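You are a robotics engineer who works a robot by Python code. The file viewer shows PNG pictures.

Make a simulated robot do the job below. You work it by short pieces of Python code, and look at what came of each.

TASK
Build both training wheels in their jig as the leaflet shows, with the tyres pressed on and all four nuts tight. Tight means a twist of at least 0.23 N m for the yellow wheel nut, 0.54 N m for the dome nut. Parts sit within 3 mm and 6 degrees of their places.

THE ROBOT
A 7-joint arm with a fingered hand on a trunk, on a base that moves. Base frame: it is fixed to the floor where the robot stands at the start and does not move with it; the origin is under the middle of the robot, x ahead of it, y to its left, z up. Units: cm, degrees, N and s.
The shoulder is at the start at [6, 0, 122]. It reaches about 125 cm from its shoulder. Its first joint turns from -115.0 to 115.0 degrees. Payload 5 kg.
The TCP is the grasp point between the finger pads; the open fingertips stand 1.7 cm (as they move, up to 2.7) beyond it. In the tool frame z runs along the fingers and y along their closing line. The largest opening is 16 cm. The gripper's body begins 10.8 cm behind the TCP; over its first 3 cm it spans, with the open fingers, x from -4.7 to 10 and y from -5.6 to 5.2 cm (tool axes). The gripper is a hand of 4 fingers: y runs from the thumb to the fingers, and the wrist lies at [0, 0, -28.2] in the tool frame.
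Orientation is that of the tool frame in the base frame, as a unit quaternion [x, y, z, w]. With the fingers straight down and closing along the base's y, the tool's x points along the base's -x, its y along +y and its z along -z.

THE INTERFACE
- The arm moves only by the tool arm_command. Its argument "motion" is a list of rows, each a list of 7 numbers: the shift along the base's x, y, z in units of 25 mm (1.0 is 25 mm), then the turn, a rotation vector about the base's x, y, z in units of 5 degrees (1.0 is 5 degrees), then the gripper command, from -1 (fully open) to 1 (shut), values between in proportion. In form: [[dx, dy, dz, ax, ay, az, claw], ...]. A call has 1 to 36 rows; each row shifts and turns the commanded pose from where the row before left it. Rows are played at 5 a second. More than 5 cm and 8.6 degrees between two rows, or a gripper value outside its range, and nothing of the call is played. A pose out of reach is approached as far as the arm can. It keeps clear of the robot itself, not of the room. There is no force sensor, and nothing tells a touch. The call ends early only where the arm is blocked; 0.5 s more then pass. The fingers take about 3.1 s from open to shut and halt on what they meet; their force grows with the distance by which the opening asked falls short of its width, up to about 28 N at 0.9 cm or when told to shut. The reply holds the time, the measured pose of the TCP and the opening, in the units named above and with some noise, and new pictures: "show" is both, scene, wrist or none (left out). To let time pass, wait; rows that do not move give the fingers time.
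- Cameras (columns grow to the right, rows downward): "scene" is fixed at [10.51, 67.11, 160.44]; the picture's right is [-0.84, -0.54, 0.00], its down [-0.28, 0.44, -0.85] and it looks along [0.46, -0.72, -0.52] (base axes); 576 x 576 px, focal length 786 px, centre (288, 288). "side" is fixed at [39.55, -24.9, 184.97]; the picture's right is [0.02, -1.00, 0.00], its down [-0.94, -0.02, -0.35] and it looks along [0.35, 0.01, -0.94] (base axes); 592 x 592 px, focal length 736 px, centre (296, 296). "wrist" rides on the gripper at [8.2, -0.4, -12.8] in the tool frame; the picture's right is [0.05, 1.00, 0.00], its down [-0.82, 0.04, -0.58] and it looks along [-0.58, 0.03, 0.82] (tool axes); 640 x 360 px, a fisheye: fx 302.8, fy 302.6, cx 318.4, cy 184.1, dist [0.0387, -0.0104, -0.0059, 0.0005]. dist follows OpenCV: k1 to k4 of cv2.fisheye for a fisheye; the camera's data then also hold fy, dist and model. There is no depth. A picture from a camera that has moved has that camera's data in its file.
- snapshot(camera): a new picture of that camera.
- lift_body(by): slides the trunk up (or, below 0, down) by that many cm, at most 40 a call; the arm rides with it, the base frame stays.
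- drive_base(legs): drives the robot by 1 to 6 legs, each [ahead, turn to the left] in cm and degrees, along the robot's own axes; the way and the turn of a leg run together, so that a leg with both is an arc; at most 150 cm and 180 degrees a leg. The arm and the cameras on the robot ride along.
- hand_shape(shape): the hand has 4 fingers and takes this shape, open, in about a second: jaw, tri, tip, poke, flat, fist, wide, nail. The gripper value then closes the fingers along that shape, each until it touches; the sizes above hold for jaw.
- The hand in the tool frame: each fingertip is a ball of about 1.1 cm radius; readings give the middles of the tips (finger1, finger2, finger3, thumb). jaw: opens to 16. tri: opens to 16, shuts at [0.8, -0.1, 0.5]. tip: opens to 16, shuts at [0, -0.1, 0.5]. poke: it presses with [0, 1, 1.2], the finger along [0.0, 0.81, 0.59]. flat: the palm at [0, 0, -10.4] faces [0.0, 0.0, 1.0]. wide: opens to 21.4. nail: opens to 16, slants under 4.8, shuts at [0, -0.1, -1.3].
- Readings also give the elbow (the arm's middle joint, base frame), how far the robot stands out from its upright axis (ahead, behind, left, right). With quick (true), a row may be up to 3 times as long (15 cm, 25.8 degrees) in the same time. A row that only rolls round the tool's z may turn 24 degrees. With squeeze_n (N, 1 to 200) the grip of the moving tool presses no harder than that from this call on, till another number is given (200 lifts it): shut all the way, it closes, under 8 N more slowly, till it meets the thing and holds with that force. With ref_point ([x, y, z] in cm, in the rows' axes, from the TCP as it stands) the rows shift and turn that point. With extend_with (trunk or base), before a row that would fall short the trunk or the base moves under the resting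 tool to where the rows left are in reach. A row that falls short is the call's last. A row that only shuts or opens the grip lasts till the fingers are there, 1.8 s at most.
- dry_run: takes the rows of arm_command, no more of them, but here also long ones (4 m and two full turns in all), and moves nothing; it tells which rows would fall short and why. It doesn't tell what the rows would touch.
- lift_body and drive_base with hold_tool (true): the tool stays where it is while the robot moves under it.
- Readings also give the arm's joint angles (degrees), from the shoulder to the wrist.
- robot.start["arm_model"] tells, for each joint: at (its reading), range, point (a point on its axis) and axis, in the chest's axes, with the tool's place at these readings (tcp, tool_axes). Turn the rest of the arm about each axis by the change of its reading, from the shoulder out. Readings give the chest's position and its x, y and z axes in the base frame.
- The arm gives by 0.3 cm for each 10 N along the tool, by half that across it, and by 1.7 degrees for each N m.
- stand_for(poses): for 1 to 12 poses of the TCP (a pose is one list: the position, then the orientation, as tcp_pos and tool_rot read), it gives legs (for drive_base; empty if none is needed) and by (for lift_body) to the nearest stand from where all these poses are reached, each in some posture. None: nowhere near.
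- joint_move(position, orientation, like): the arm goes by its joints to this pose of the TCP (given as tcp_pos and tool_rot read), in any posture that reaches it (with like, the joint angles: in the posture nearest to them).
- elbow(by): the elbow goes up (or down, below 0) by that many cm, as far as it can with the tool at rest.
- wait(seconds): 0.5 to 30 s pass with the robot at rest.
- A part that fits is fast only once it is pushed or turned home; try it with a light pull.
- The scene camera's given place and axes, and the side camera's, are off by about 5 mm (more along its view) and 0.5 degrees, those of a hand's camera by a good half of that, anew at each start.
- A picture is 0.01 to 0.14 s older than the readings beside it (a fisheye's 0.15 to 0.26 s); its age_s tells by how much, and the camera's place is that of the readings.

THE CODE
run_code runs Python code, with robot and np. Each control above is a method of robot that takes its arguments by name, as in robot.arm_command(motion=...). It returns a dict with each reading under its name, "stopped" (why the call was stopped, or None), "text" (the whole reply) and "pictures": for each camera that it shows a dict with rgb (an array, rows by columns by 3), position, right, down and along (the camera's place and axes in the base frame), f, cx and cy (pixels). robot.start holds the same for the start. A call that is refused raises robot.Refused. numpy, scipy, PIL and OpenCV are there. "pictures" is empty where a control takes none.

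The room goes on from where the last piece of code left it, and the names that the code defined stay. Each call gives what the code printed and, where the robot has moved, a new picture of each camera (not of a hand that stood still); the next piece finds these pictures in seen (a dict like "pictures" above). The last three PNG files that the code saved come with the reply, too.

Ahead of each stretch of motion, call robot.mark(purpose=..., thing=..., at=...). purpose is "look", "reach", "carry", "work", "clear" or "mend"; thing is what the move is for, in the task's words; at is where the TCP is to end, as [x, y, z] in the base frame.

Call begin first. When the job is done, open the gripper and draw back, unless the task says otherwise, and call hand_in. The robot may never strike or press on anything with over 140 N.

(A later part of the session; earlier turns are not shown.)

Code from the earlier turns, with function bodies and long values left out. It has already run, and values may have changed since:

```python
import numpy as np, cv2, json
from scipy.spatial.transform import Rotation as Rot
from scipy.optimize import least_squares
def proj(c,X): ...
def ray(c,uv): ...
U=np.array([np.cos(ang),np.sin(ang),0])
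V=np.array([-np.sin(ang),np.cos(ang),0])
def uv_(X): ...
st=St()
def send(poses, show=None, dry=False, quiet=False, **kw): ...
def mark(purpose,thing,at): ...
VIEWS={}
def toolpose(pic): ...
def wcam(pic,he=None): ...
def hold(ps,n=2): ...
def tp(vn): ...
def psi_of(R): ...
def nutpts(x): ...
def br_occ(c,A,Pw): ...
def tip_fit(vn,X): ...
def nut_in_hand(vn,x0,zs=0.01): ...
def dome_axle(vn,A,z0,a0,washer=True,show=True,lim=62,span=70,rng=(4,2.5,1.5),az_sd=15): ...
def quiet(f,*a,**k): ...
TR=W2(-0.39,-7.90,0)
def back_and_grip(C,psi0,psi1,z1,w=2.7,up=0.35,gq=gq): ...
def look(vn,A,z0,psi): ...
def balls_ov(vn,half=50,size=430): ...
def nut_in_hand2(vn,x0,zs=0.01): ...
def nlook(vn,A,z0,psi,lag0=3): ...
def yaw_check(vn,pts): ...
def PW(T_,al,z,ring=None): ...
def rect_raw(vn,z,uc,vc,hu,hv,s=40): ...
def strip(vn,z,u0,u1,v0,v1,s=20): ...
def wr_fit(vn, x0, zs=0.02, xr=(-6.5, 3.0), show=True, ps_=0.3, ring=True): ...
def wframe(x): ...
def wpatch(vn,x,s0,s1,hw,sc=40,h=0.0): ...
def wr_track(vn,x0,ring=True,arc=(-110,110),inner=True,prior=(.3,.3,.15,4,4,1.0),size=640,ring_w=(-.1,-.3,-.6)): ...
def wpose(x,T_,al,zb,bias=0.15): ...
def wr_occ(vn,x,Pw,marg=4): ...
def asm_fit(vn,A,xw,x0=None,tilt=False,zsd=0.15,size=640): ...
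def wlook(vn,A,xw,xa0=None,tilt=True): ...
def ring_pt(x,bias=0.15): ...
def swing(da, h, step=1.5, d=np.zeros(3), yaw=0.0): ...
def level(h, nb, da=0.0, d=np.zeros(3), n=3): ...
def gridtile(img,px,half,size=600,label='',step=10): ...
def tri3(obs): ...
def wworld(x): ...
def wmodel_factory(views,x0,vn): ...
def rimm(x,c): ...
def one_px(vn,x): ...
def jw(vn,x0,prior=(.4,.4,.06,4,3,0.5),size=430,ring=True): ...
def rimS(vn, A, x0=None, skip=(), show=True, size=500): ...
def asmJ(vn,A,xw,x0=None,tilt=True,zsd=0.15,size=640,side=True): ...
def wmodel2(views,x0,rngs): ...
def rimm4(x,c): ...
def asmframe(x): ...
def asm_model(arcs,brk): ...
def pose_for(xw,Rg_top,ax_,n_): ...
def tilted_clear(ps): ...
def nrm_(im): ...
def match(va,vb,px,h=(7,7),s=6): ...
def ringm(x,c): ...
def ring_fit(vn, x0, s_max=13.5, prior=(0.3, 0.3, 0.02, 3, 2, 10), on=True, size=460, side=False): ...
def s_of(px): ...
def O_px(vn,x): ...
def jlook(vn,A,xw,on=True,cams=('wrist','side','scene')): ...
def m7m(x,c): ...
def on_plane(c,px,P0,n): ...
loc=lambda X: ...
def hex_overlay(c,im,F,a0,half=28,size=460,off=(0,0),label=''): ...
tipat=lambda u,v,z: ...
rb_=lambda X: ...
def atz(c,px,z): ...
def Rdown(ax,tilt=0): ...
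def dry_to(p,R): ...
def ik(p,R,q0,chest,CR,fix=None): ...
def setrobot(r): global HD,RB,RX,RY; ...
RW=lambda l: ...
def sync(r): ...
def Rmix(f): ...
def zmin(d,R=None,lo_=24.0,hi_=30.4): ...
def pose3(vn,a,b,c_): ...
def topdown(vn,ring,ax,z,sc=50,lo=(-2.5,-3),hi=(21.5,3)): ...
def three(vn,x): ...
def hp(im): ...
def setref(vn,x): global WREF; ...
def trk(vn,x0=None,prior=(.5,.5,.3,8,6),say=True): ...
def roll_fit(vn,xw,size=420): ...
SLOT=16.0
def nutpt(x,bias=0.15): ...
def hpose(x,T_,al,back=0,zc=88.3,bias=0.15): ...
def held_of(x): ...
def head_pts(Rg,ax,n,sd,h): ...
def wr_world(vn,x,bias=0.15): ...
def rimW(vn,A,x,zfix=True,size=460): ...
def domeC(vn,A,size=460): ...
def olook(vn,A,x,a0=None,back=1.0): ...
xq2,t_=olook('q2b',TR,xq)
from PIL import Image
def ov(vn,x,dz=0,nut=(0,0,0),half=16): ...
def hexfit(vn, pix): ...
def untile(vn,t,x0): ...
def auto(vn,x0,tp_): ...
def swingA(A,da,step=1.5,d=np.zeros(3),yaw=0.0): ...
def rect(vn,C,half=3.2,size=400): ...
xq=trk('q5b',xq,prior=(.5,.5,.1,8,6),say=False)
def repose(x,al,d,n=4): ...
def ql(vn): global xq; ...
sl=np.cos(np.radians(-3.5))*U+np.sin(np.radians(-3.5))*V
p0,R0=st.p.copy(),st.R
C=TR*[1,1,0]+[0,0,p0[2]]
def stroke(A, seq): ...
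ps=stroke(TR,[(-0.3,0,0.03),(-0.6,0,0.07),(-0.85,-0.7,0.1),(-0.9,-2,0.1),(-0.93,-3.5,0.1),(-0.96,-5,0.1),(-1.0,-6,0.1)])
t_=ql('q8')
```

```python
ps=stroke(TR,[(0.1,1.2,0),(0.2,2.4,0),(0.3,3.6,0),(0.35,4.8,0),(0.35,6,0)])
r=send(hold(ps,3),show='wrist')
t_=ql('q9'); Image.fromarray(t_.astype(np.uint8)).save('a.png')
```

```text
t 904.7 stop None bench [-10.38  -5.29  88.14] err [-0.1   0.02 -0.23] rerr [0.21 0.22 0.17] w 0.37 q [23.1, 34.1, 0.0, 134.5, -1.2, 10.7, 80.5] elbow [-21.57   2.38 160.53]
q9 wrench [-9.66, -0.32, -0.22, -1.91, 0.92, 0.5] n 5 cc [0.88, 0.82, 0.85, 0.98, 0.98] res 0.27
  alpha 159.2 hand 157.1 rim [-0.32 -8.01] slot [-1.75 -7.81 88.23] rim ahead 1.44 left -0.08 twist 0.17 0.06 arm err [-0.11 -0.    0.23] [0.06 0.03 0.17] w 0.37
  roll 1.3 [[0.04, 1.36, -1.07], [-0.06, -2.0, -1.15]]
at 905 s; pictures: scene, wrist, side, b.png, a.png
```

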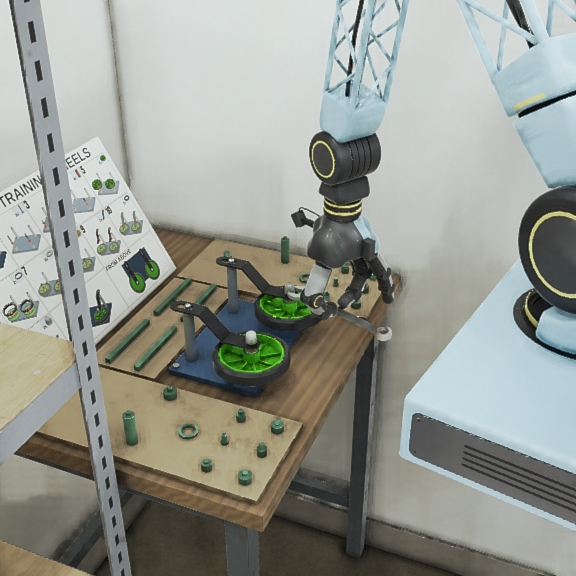

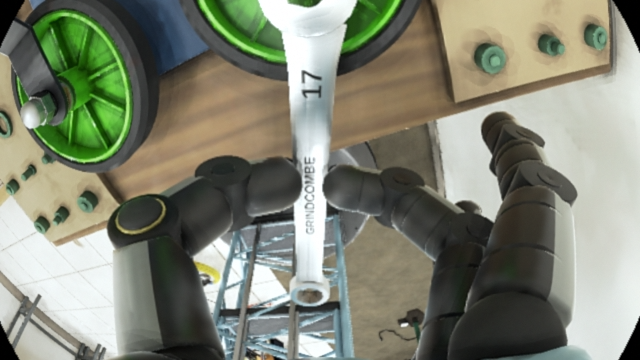

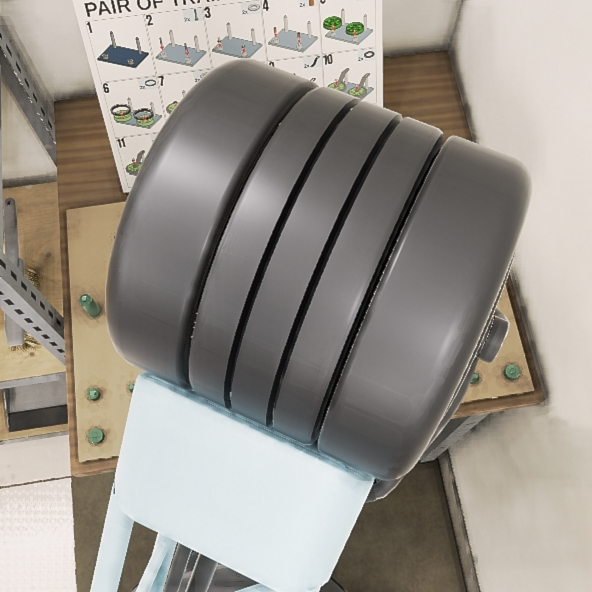

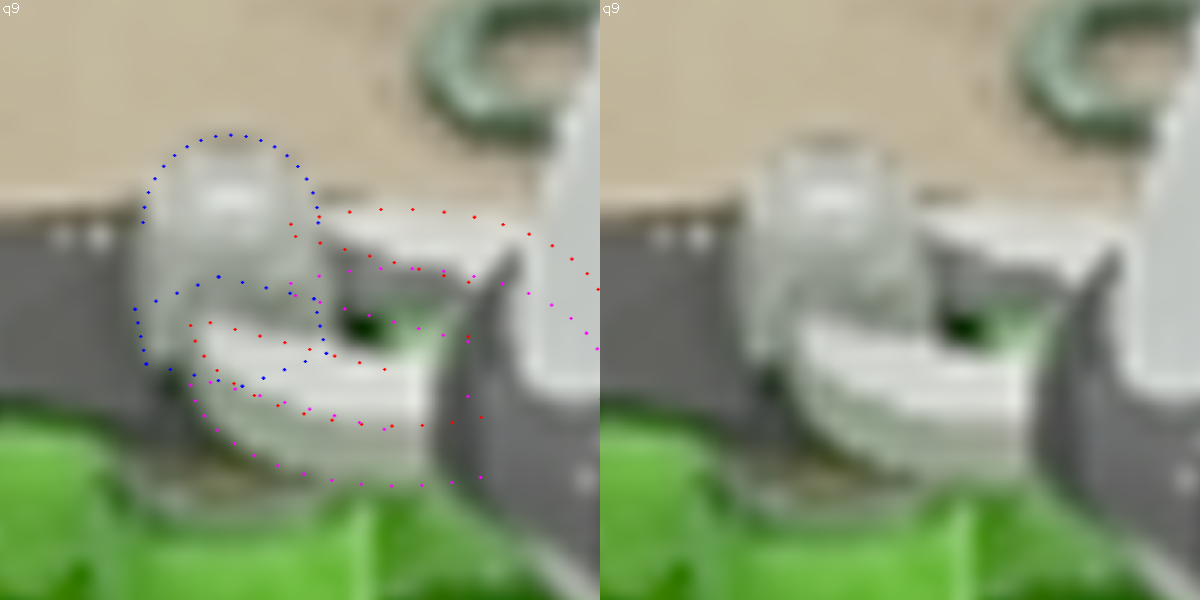

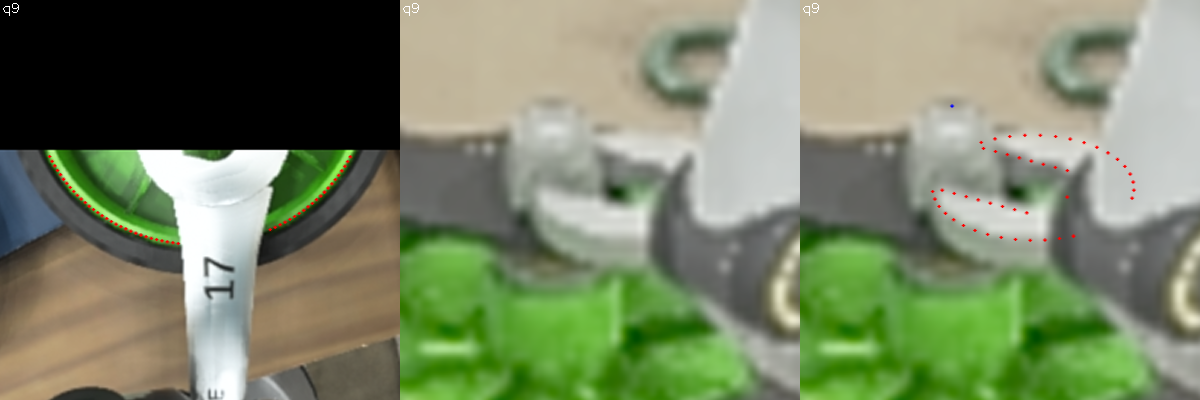

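```python
xq[5]=0.8
ps=repose(xq,160.0,np.array([0,0,0.25])+0.04*V,4)
print(np.round(uv_(ps[-1][0]),2),np.round(uv_(st.p),2),np.round((ps[-1][1]*st.R.inv()).as_rotvec(degrees=True),2))
r=send(hold(ps,3),show='wrist')
t_=ql('q10'); Image.fromarray(t_.astype(np.uint8)).save('a.png')
```

```text
[-10.32  -5.44  88.61] [-10.28  -5.33  88.37] [-0.3  -0.04  0.95]
t 906.2 stop None bench [-10.42  -5.31  88.52] err [-0.11  0.11 -0.1 ] rerr [0.08 0.3  0.25] w 0.37 q [22.6, 33.7, -0.4, 134.6, -1.8, 10.9, 80.1] elbow [-21.77   2.46 160.95]
q10 wrench [-9.66, -0.31, -0.24, -1.8, -0.08, 0.8] n 5 cc [0.92, 0.71, 0.75, 0.98, 0.99] res 0.17
  alpha 160.2 hand 158.1 rim [-0.31 -7.89] slot [-1.75 -7.71 88.78] rim ahead 1.44 left -0.09 twist 0.25 0.38 arm err [-0.13 -0.08  0.09] [ 0.05 -0.02  0.17] w 0.37
  roll 0.7 [[0.04, 1.36, -1.07], [-0.04, -1.99, -1.21]]
at 906 s; pictures: scene, wrist, side, b.png, a.png
```

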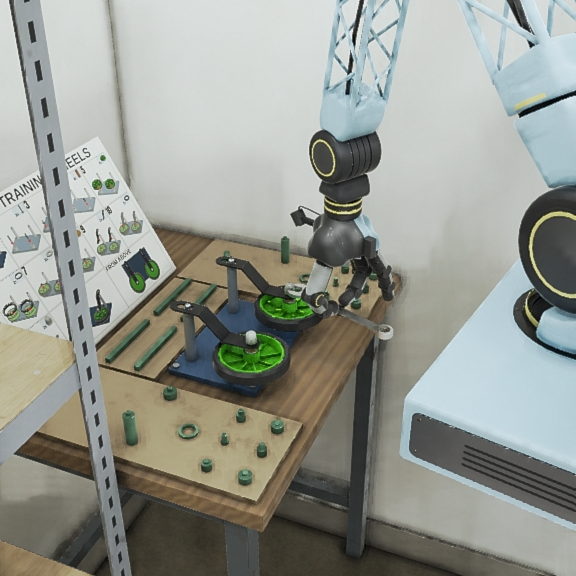

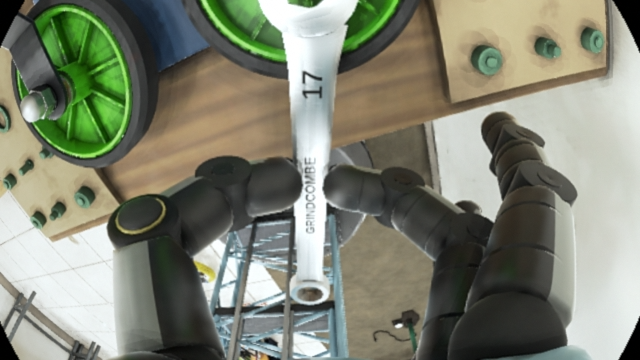

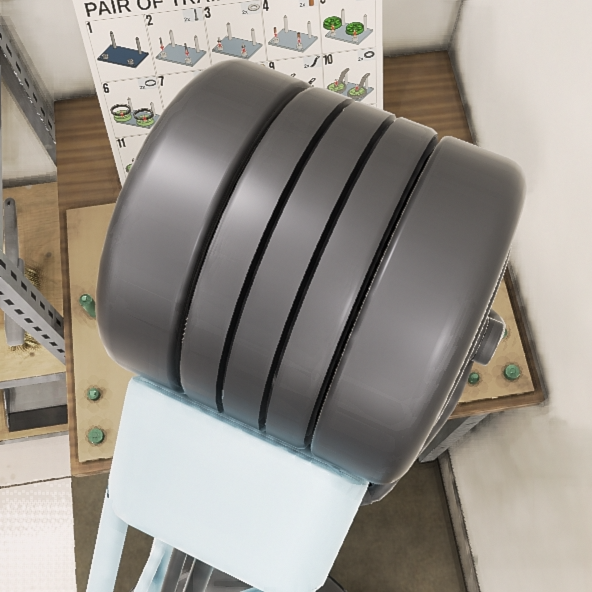

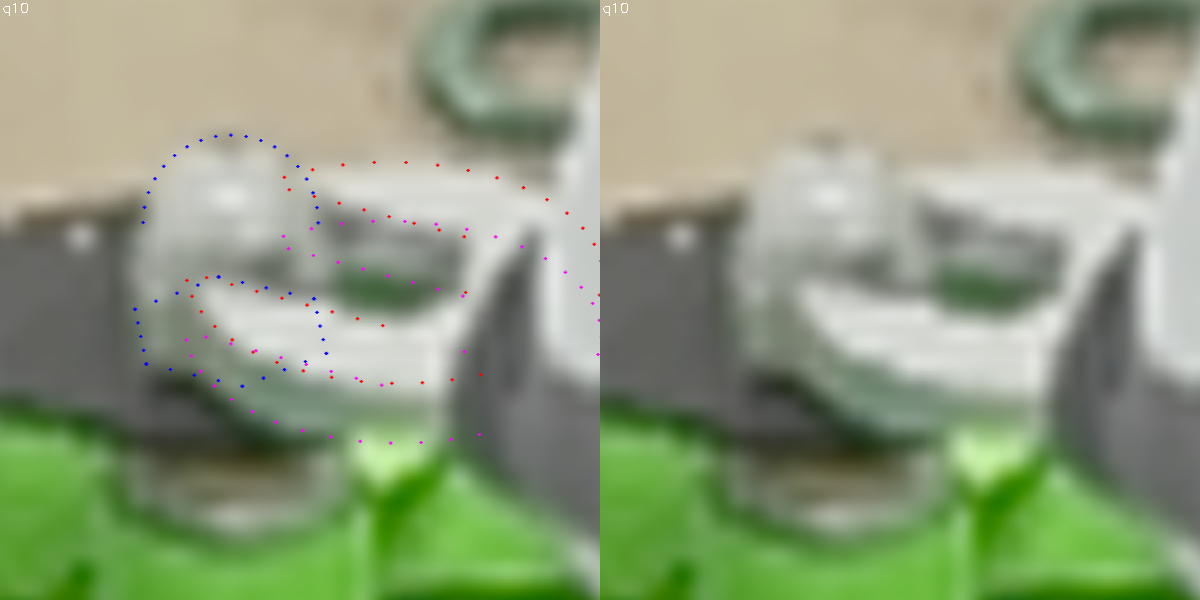

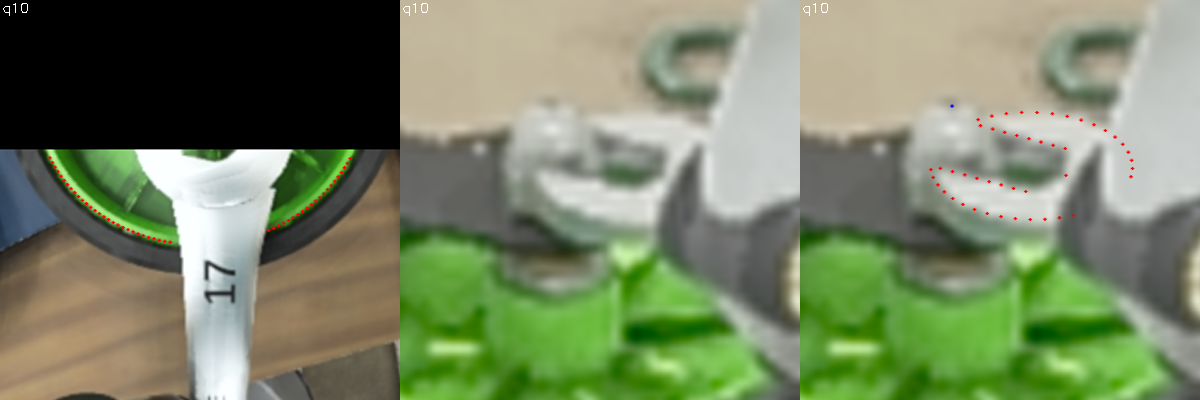

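```python
mark('work','right dome nut',st.p+1.3*sl+[0,0,-0.15])
ps=stroke(TR,[(0,0.1,-0.1),(0.1,0.2,-0.15),(0.28,0.3,-0.15),(0.45,0.3,-0.15),(0.6,0.3,-0.15)])
r=send(hold(ps,3),show='wrist')
t_=ql('q11'); Image.fromarray(t_.astype(np.uint8)).save('a.png')
```

```text
t 907.9 stop None bench [-9.85 -5.48 88.43] err [-0.12  0.03 -0.03] rerr [ 0.09  0.23 -0.16] w 0.35 q [22.2, 34.0, -0.6, 133.9, -1.6, 11.2, 80.3] elbow [-21.39   2.86 160.82]
q11 wrench [-9.65, -0.2, -0.27, -1.5, -0.74, 0.8] n 5 cc [0.93, 0.73, 0.83, 0.98, 0.99] res 0.12
  alpha 159.8 hand 158.4 rim [-0.08 -8.01] slot [-1.23 -8.03 88.84] rim ahead 1.14 left 0.11 twist -0.16 -0.28 arm err [-0.12 -0.    0.03] [0.04 0.07 0.06] w 0.35
  roll 5.7 [[-0.04, 1.28, -1.06], [-0.05, -1.88, -1.21]]
at 908 s; pictures: scene, wrist, side, b.png, a.png
```

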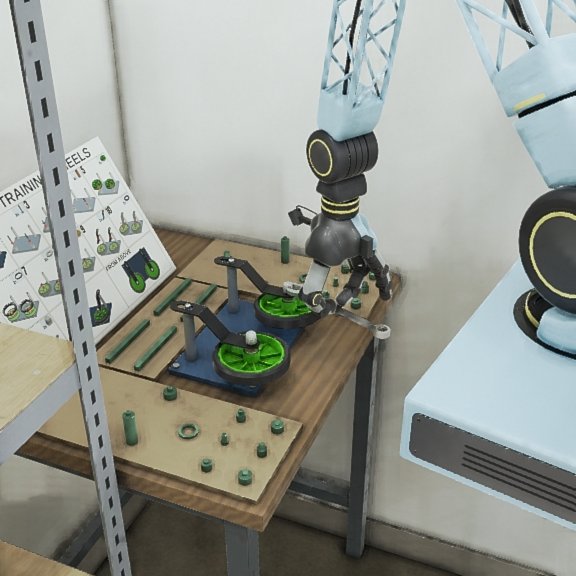

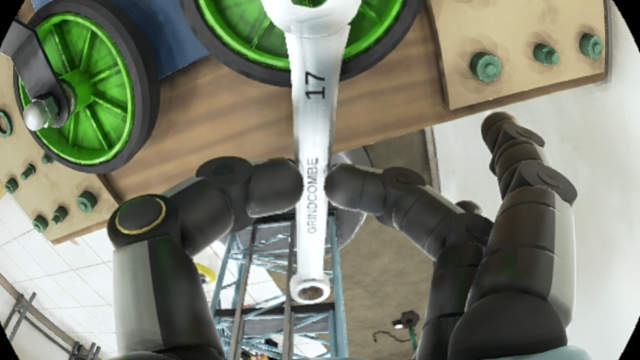

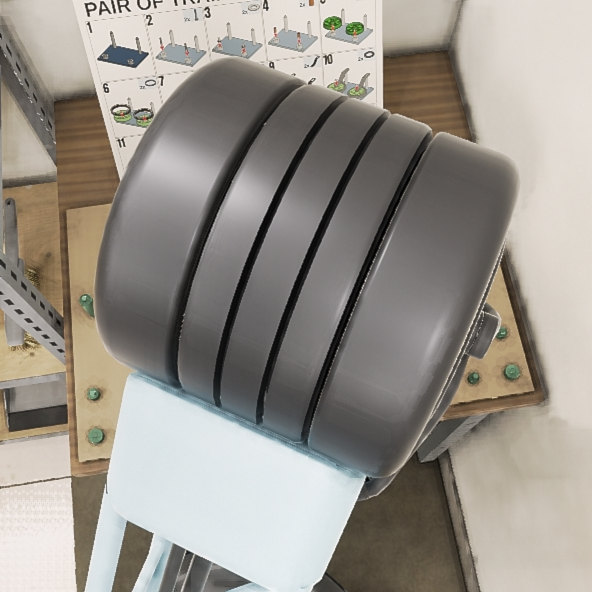

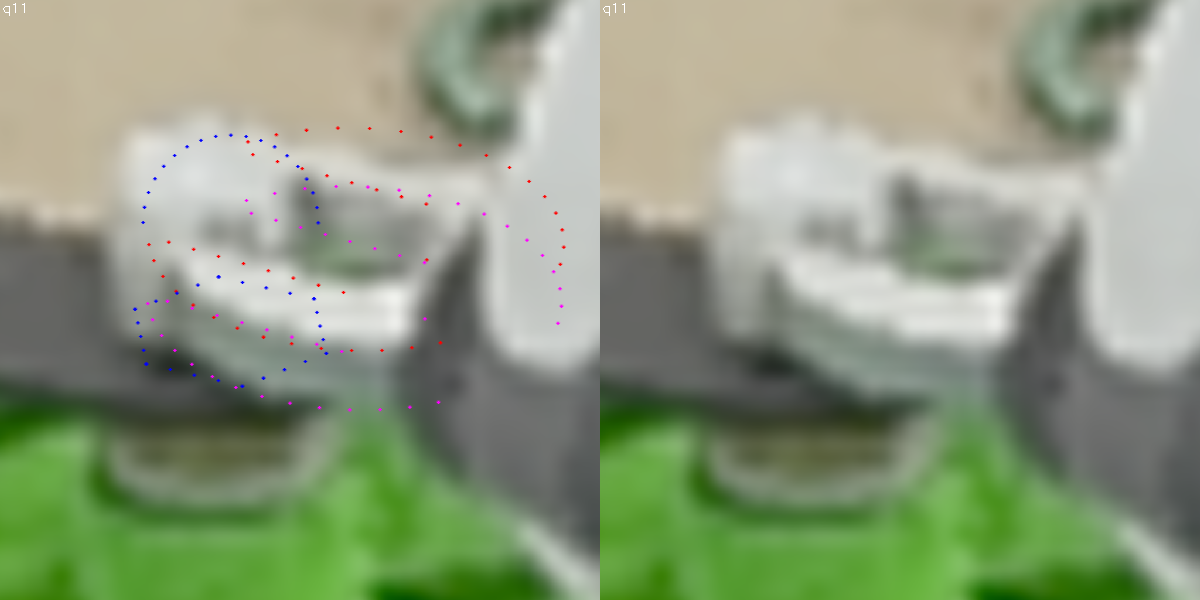

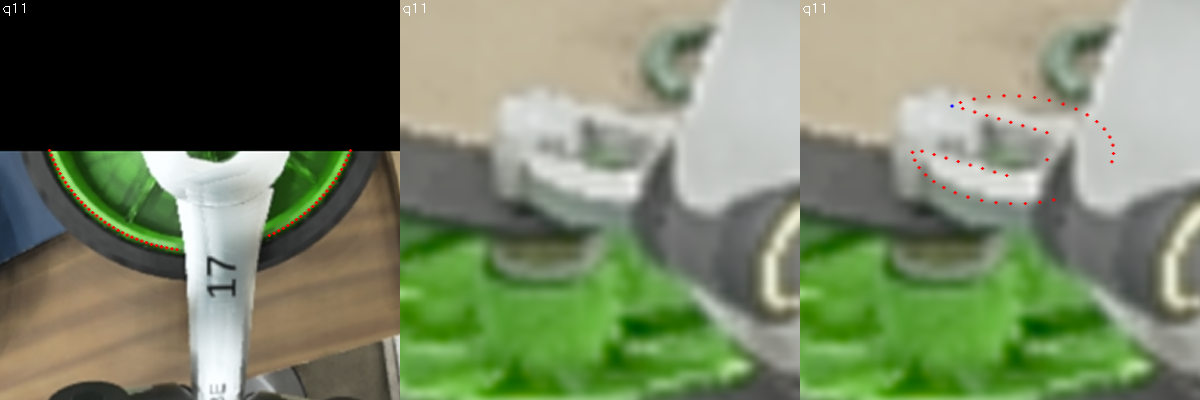

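```python
def dpose2(va,vb):
    A_,B_=VIEWS[va]['wrist'],VIEWS[vb]['wrist']; c=wcam(A_); cb=wcam(B_)
    nrm=lambda g:np.clip(128+60*(g-cv2.GaussianBlur(g,(0,0),8))/(8+np.sqrt(cv2.GaussianBlur((g-cv2.GaussianBlur(g,(0,0),8))**2,(0,0),8))),0,255).astype(np.uint8)
    ga,gb=[nrm(cv2.cvtColor(a['rgb'],cv2.COLOR_RGB2GRAY).astype(np.float32)) for a in (A_,B_)]
    mask=np.full(ga.shape,255,np.uint8); mask[185:,92:245]=0; mask[145:250,130:470]=0; mask[170:,400:600]=0; mask[100:,465:600]=0; mask[:,:25]=0; mask[:,610:]=0; mask[:,278:348]=0; mask[:50,245:372]=0
    pts=cv2.goodFeaturesToTrack(ga,700,0.02,4,mask=mask).reshape(-1,2); X=[];k=[]
    for i,px in enumerate(pts):
        dv=ray(c,px); dv=dv/np.linalg.norm(dv)
        if dv[2]>-0.2: continue
        Y=c['pos']+dv*(80.9-c['pos'][2])/dv[2]; s=uv_(Y)
        if any(min(np.hypot(w[0]+0.4,w[1]-8.12),np.hypot(w[0]+0.4,w[1]+7.9))<7.2 for w in [uv_(c['pos']+dv*(z-c['pos'][2])/dv[2]) for z in (83,86)]):
            w=uv_(c['pos']+dv*(85.9-c['pos'][2])/dv[2])
            if 4.6<np.hypot(w[0]+0.4,w[1]-8.12)<6.2: X.append(c['pos']+dv*(85.9-c['pos'][2])/dv[2]); k.append(i)
            continue
        if s[0]>-14.6 and abs(s[1])<33 and s[0]<40: X.append(Y); k.append(i)
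    X=np.array(X); pts=pts[k]; q0=proj(cb,X).astype(np.float32)
    q,ok,_=cv2.calcOpticalFlowPyrLK(ga,gb,pts,q0.copy(),winSize=(13,13),maxLevel=1,criteria=(3,50,0.001),flags=cv2.OPTFLOW_USE_INITIAL_FLOW)
    g=(ok.ravel()>0)&(np.linalg.norm(q-q0,axis=1)<8); X,q=X[g],q[g].astype(float); p,R=toolpose(A_)
    def f(x):
        dR=Rot.from_rotvec(x[3:],degrees=True); c2=dict(c,pos=p+x[:3]+dR.apply(c['pos']-p),R=dR.as_matrix()@c['R']); return (proj(c2,X)-q).ravel()
    dc=VIEWS[vb]['cmd']-VIEWS[va]['cmd']; dr=(VIEWS[vb]['R']*VIEWS[va]['R'].inv()).as_rotvec(degrees=True)
    s=least_squares(f,np.r_[dc,dr],loss='cauchy',f_scale=0.25); e=s.x[:3]-dc; er=s.x[3:]-dr; sd=np.sqrt(np.diag(np.linalg.inv(s.jac.T@s.jac)))*0.25
    print(va,vb,'n',len(X),'med %.2f'%np.median(np.abs(s.fun)),'excess uvz',np.round([e@U,e@V,e[2]],2),'rot',np.round([er@U,er@V,er[2]],2),'sd',np.round(sd,2))
    return np.r_[e@U,e@V,e[2],er@U,er@V,er[2]]
seq=['q2b','q3b','q4b','q5b','q6','q7','q8','q9','q10','q11']; cum=np.zeros(6)
for a,b in zip(seq[:-1],seq[1:]):
    cum+=dpose2(a,b); print('      cum',np.round(cum,2))
dpose2('q2b','q11');dpose2('q2b','q10');
```

```text
q2b q3b n 142 med 0.28 excess uvz [-0.22  0.03  0.04] rot [ 0.08  0.01 -0.19] sd [0.01 0.01 0.01 0.03 0.08 0.02]
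      cum [-0.22  0.03  0.04  0.08  0.01 -0.19]
q3b q4b n 142 med 0.37 excess uvz [ 0.1  -0.01 -0.  ] rot [ 0.16 -0.22  0.15] sd [0.01 0.01 0.01 0.03 0.07 0.02]
      cum [-0.12  0.02  0.03  0.24 -0.21 -0.03]
q4b q5b n 150 med 0.26 excess uvz [0.24 0.05 0.05] rot [-0.05  0.27  0.18] sd [0.01 0.01 0.01 0.02 0.06 0.01]
      cum [0.12 0.07 0.09 0.19 0.06 0.15]
q5b q6 n 147 med 0.46 excess uvz [ 0.09 -0.04  0.03] rot [-0.41  0.12 -0.16] sd [0.01 0.01 0.01 0.04 0.08 0.01]
      cum [ 0.21  0.03  0.12 -0.22  0.17 -0.02]
q6 q7 n 156 med 0.28 excess uvz [-0.29  0.04  0.03] rot [0.39 0.36 0.25] sd [0.01 0.01 0.01 0.03 0.06 0.01]
      cum [-0.08  0.07  0.15  0.17  0.53  0.23]
q7 q8 n 178 med 0.87 excess uvz [ 0.28 -0.21 -0.13] rot [-0.21 -0.32  0.12] sd [0.01 0.01 0.01 0.03 0.08 0.02]
      cum [ 0.2  -0.14  0.02 -0.04  0.21  0.35]
q8 q9 n 181 med 0.58 excess uvz [-0.03  0.16 -0.  ] rot [-0.29  0.04 -0.39] sd [0.01 0.01 0.01 0.02 0.06 0.01]
      cum [ 0.17  0.03  0.02 -0.33  0.25 -0.04]
q9 q10 n 175 med 0.19 excess uvz [-0.05 -0.05 -0.01] rot [ 0.12 -0.03  0.09] sd [0.01 0.01 0.   0.02 0.05 0.01]
      cum [ 0.12 -0.02  0.02 -0.21  0.23  0.05]
q10 q11 n 166 med 0.32 excess uvz [-0.1  -0.08  0.14] rot [-0.06 -0.18 -0.31] sd [0.01 0.01 0.01 0.03 0.07 0.01]
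      cum [ 0.02 -0.09  0.16 -0.27  0.05 -0.26]
q2b q11 n 125 med 0.52 excess uvz [ 0.04 -0.09  0.13] rot [-0.14  0.01 -0.3 ] sd [0.01 0.01 0.01 0.05 0.09 0.02]
q2b q10 n 118 med 0.52 excess uvz [0.19 0.02 0.  ] rot [-0.24  0.6   0.09] sd [0.01 0.01 0.01 0.05 0.1  0.02]
at 908 s; pictures: none, as the robot has not moved
```

```python
xq[5]=5.0
sl=np.cos(np.radians(-4))*U+np.sin(np.radians(-4))*V
ps=repose(xq,160.0,np.array([0,0,-0.27])+0.1*V,4)
p1,R1,_=ps[-1]
ps+=[(p1+sl*d,R1,1.0) for d in (0.15,0.3,0.45)]
print(np.round(uv_(ps[-1][0]),2),np.round(uv_(st.p),2),np.round((ps[-1][1]*st.R.inv()).as_rotvec(degrees=True),2))
r=send(hold(ps,3),show='wrist')
t_=ql('q12'); Image.fromarray(t_.astype(np.uint8)).save('a.png'); dpose2('q2b','q12');
```

```text
[-9.31 -5.48 88.5 ] [-9.74 -5.53 88.46] [-3.84  2.39  0.02]
t 910.0 stop None bench [-9.89 -5.5  88.47] err [-0.57 -0.11 -0.02] rerr [-0.01  0.01 -0.3 ] w 0.28 q [12.8, 34.6, -7.9, 133.4, -2.7, 12.1, 84.7] elbow [-18.85   6.96 160.23]
q12 wrench [-9.65, -0.1, -0.35, -0.88, -2.22, 5.0] n 5 cc [0.79, 0.74, 0.8, 0.96, 0.98] res 0.33
  alpha 159.2 hand 158.5 rim [-0.25 -8.12] slot [-1.31 -8.19 88.97] rim ahead 1.05 left 0.16 twist -0.30 -0.22 arm err [-0.53  0.23  0.05] [-0.3   0.04  0.16] w 0.28
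  roll 10.8 [[-0.01, 1.4, -0.96], [0.0, -1.85, -1.32]]
q2b q12 n 121 med 0.63 excess uvz [-0.22 -0.05  0.05] rot [-0.25 -0.18 -0.31] sd [0.01 0.01 0.01 0.04 0.1  0.02]
at 910 s; pictures: scene, wrist, side, b.png, a.png
```

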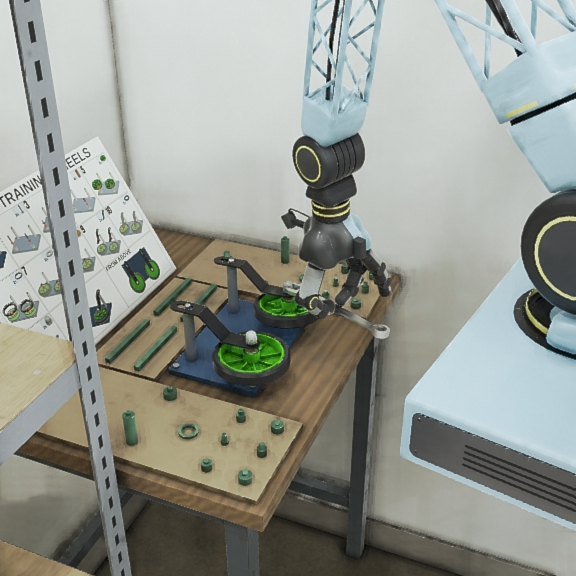

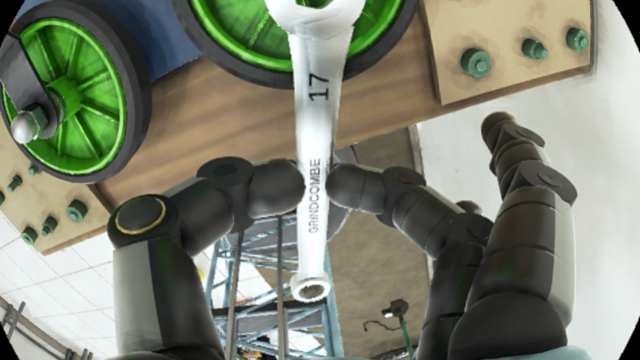

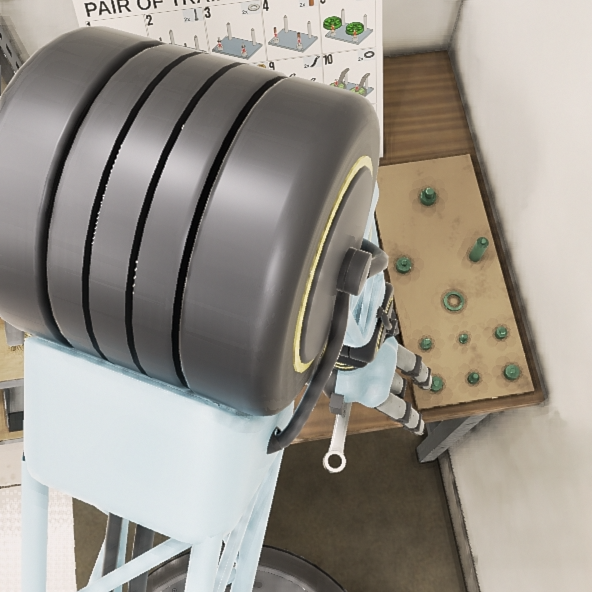

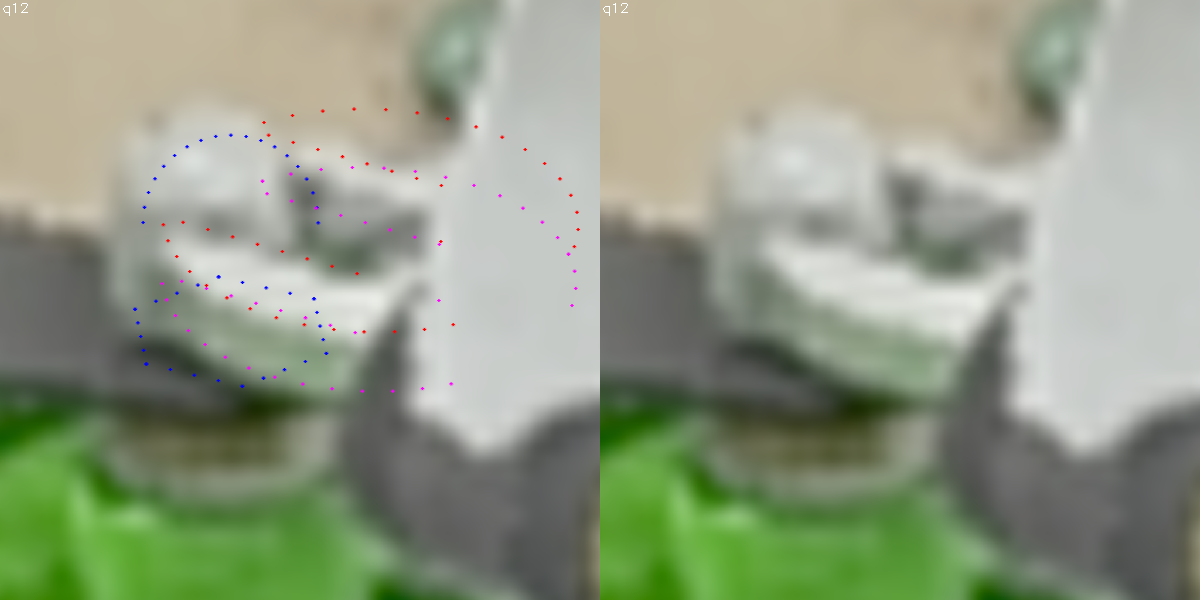

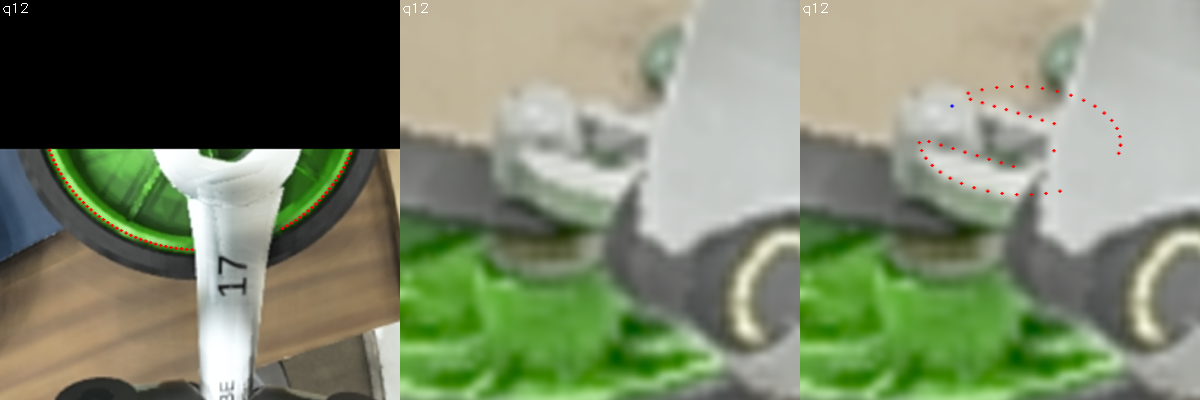

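```python
ps=stroke(TR,[(-0.2,0.3,0),(-0.45,1.0,0),(-0.68,1.8,0),(-0.82,2.5,0)])
ps=[(p+0.1*V*(i+1)/4,R,g) for i,(p,R,g) in enumerate(ps)]
r=send(hold(ps,3),show='wrist')
t_=ql('q13'); Image.fromarray(t_.astype(np.uint8)).save('a.png'); dpose2('q2b','q13');
```

```text
t 911.5 stop None bench [-10.4   -5.72  88.33] err [-0.18 -0.   -0.17] rerr [ 0.38 -0.01 -0.24] w 0.3 q [14.5, 34.3, -7.0, 134.1, -3.8, 11.5, 82.4] elbow [-19.63   6.07 160.6 ]
q13 wrench [-9.67, -0.09, -0.32, -1.26, -1.4, 5.0] n 5 cc [0.83, 0.76, 0.83, 0.95, 0.98] res 0.24
  alpha 162.1 hand 161.0 rim [-0.32 -8.  ] slot [-1.72 -8.   88.66] rim ahead 1.40 left 0.05 twist -0.24 -0.19 arm err [-0.17  0.02  0.17] [ 0.06 -0.05  0.04] w 0.3
  roll 12.0 [[-0.01, 1.4, -0.96], [0.0, -1.85, -1.32]]
q2b q13 n 131 med 0.37 excess uvz [ 0.07 -0.01  0.06] rot [ 0.01 -0.22 -0.32] sd [0.01 0.01 0.01 0.04 0.08 0.02]
at 912 s; pictures: scene, wrist, side, b.png, a.png
```

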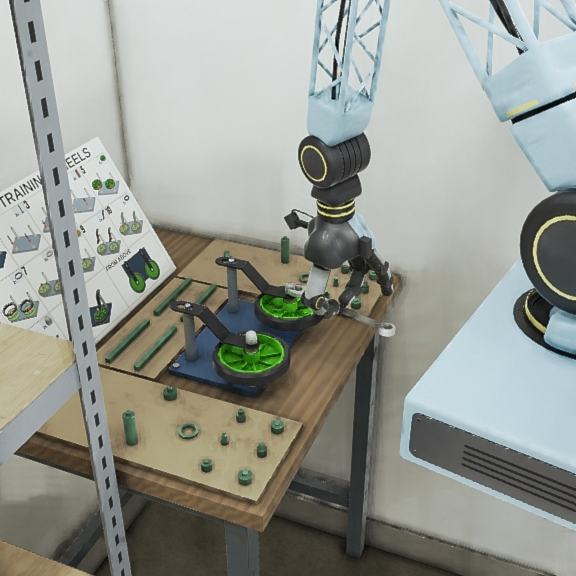

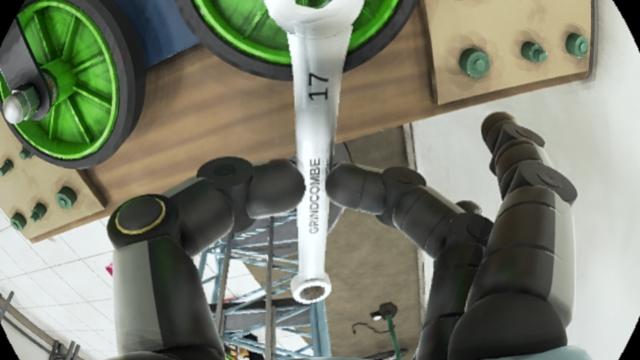

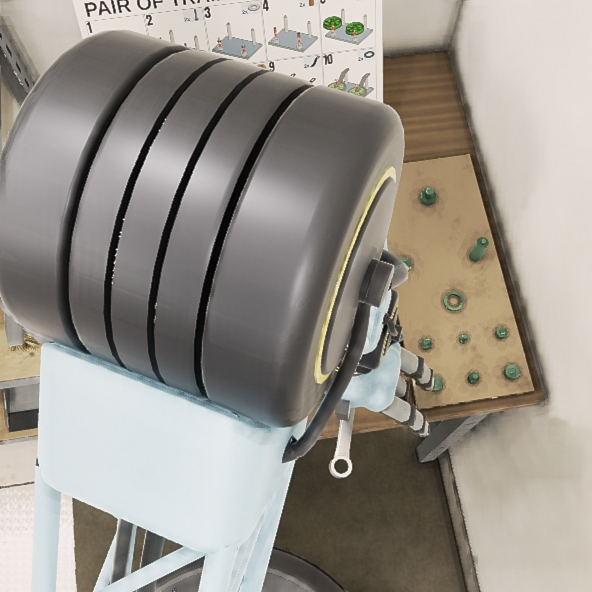

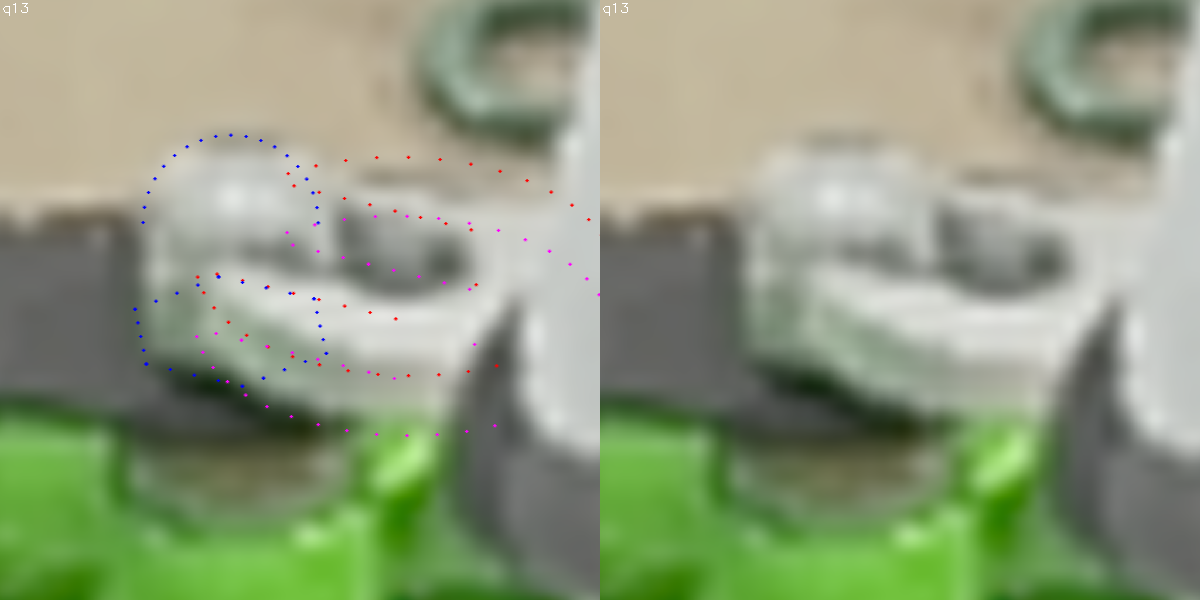

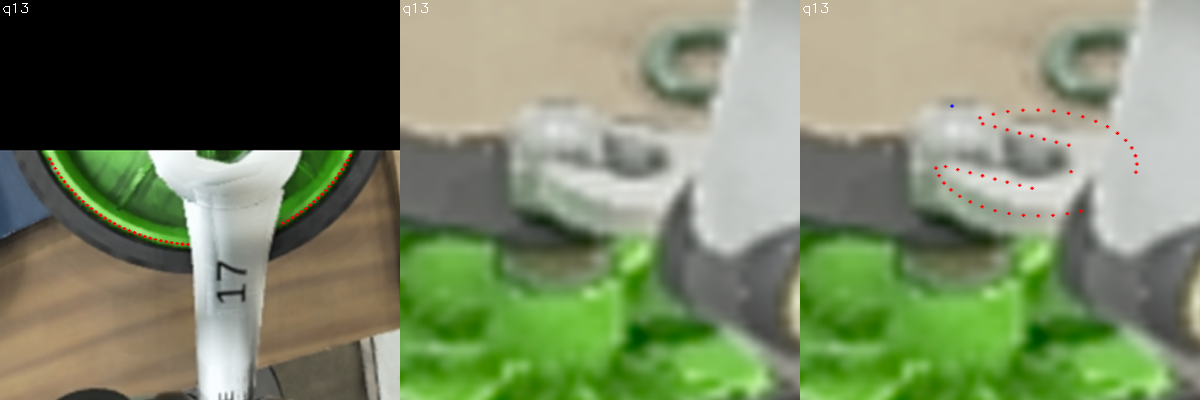

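```python
mark('mend','wrench on the right dome nut',st.p+[0,0,0.9])
ps=stroke(TR,[(-0.03,0.2,0.15),(-0.06,0.4,0.32),(-0.08,0.5,0.5)])
r=send(hold(ps,3),show='wrist')
xq[5]=12.0
t_=ql('q14'); Image.fromarray(t_.astype(np.uint8)).save('a.png'); dpose2('q2b','q14');
```

```text
t 912.9 stop None bench [-10.47  -5.64  88.87] err [-0.17  0.16 -0.13] rerr [-0.06  0.7  -0.26] w 0.31 q [13.7, 33.9, -7.8, 133.9, -4.2, 12.6, 82.4] elbow [-19.64   6.49 160.71]
q14 wrench [-9.68, -0.1, -0.28, -1.12, 0.36, 12.0] n 5 cc [0.82, 0.73, 0.82, 0.95, 0.98] res 0.39
  alpha 162.3 hand 161.5 rim [-0.35 -7.86] slot [-1.78 -7.86 88.83] rim ahead 1.43 left 0.04 twist -0.26 -0.26 arm err [-0.19 -0.14  0.12] [ 0.05 -0.09  0.24] w 0.31
  roll 12.1 [[0.05, 1.39, -0.92], [0.0, -1.85, -1.32]]
q2b q14 n 131 med 0.39 excess uvz [ 0.07 -0.01 -0.04] rot [-0.19  0.42 -0.34] sd [0.01 0.01 0.01 0.04 0.08 0.02]
at 913 s; pictures: scene, wrist, side, b.png, a.png
```

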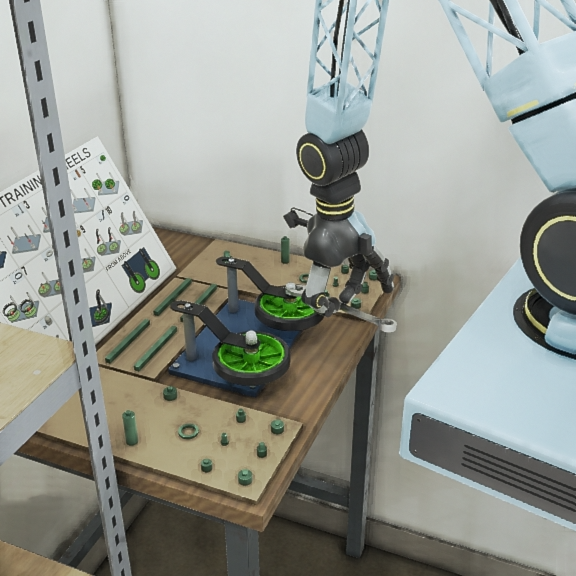

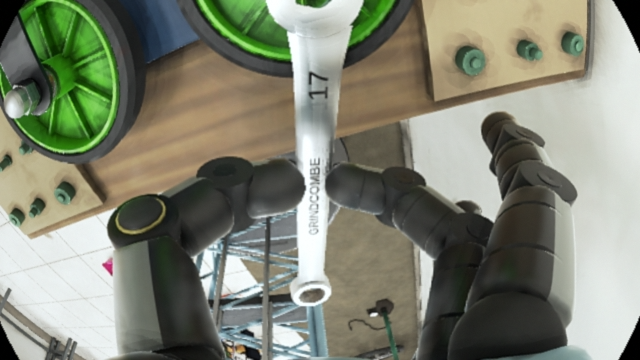

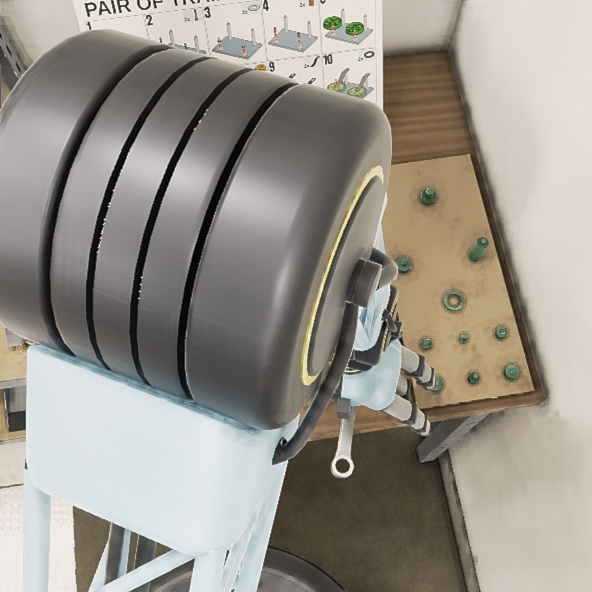

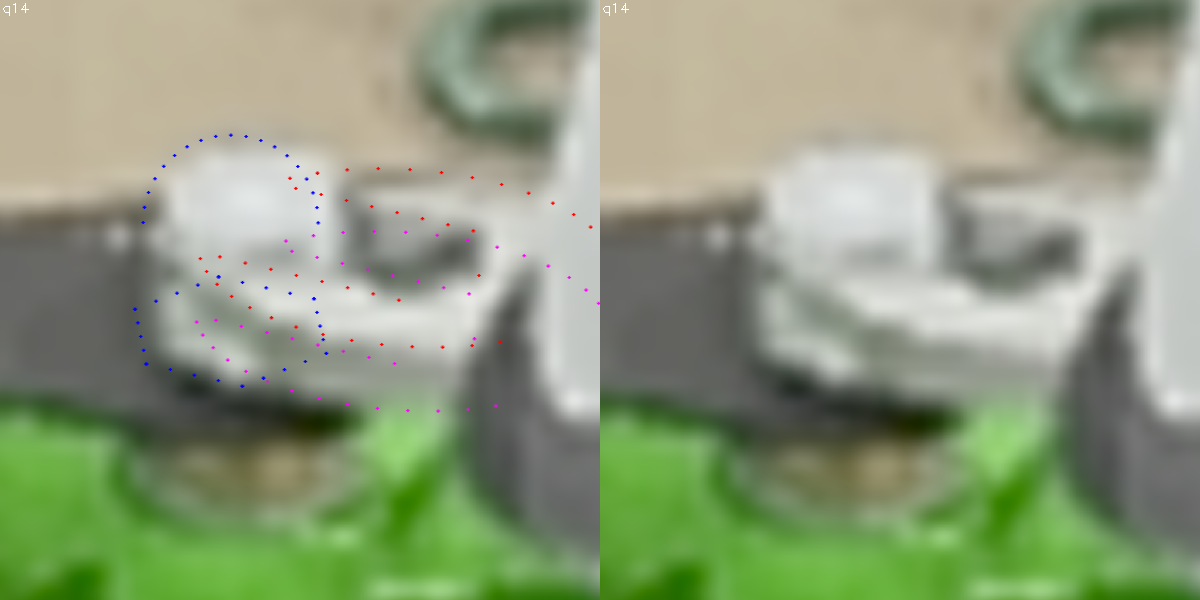

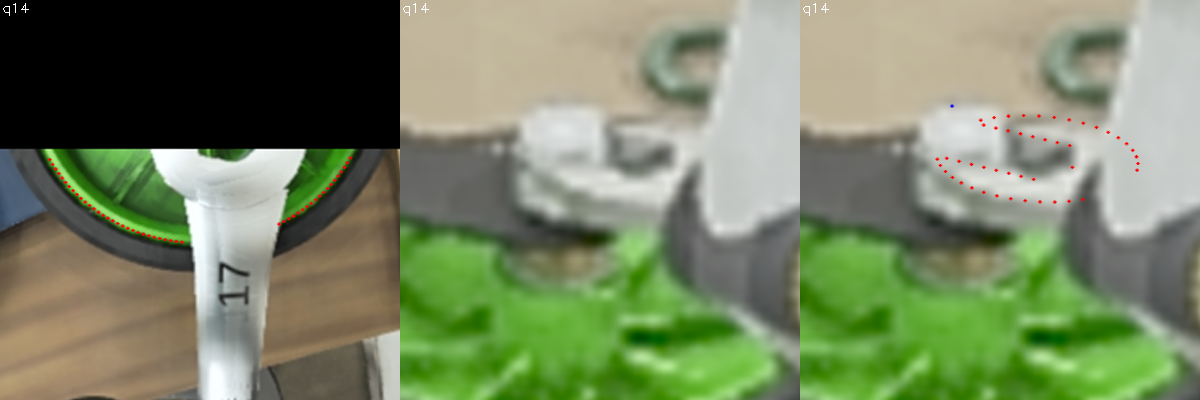

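```python
def stroke2(A,seq):
    # (forward along the slot, turn about the axle, up, roll near side up)
    p0,R0=st.p.copy(),st.R; C=A*[1,1,0]+[0,0,p0[2]]; X_=np.r_[xq[:2],xq[2]-0.12,xq[3:]]; h=nutpt(X_,0); S=p0+R0.apply(h)
    ax=R0.apply(wframe(X_)[1])*[1,1,0]; ax/=np.linalg.norm(ax); s_=Rot.from_euler('z',SLOT,degrees=True).apply(ax); ps=[]
    for d,da,z,ro in seq:
        Q=Rot.from_euler('z',da,degrees=True); Qr=Rot.from_rotvec(ax*ro,degrees=True)
        ps.append((C+Q.apply(S+Qr.apply(p0-S)+s_*d-C)+[0,0,z],Q*Qr*R0,1.0))
    return ps
ps=stroke2(TR,[(0,-1.5,0,-0.7),(0,-3,0.03,-1.4),(0,-4.5,0.06,-2.1),(0,-6,0.09,-2.8),(0,-7,0.1,-3),(0,-7,0.1,-3),(0,-5.5,0.1,-3),(0,-4,0.12,-3),(0,-2.5,0.15,-3),(0,-1.5,0.15,-3)])
r=send(hold(ps,3),show='wrist')
t_=ql('q15'); Image.fromarray(t_.astype(np.uint8)).save('a.png'); dpose2('q2b','q15');
```

```text
t 915.6 stop None bench [-10.42  -5.47  89.29] err [-0.16  0.08  0.11] rerr [-0.05  0.31  0.11] w 0.31 q [7.6, 33.8, -12.2, 134.6, -6.9, 11.8, 88.6] elbow [-18.53   9.28 161.08]
q15 wrench [-9.69, -0.1, -0.28, -1.08, 0.17, 12.0] n 5 cc [0.82, 0.72, 0.77, 0.95, 0.98] res 0.42
  alpha 161.1 hand 160.0 rim [-0.33 -7.9 ] slot [-1.79 -7.85 89.31] rim ahead 1.45 left 0.02 twist 0.11 0.10 arm err [-0.18 -0.03 -0.12] [ 0.06 -0.07 -0.04] w 0.31
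  roll 12.7 [[0.05, 1.39, -0.92], [0.0, -1.85, -1.32]]
q2b q15 n 128 med 0.56 excess uvz [ 0.13 -0.04  0.19] rot [-0.25  0.4   0.09] sd [0.01 0.01 0.01 0.04 0.11 0.02]
at 916 s; pictures: scene, wrist, side, b.png, a.png
```

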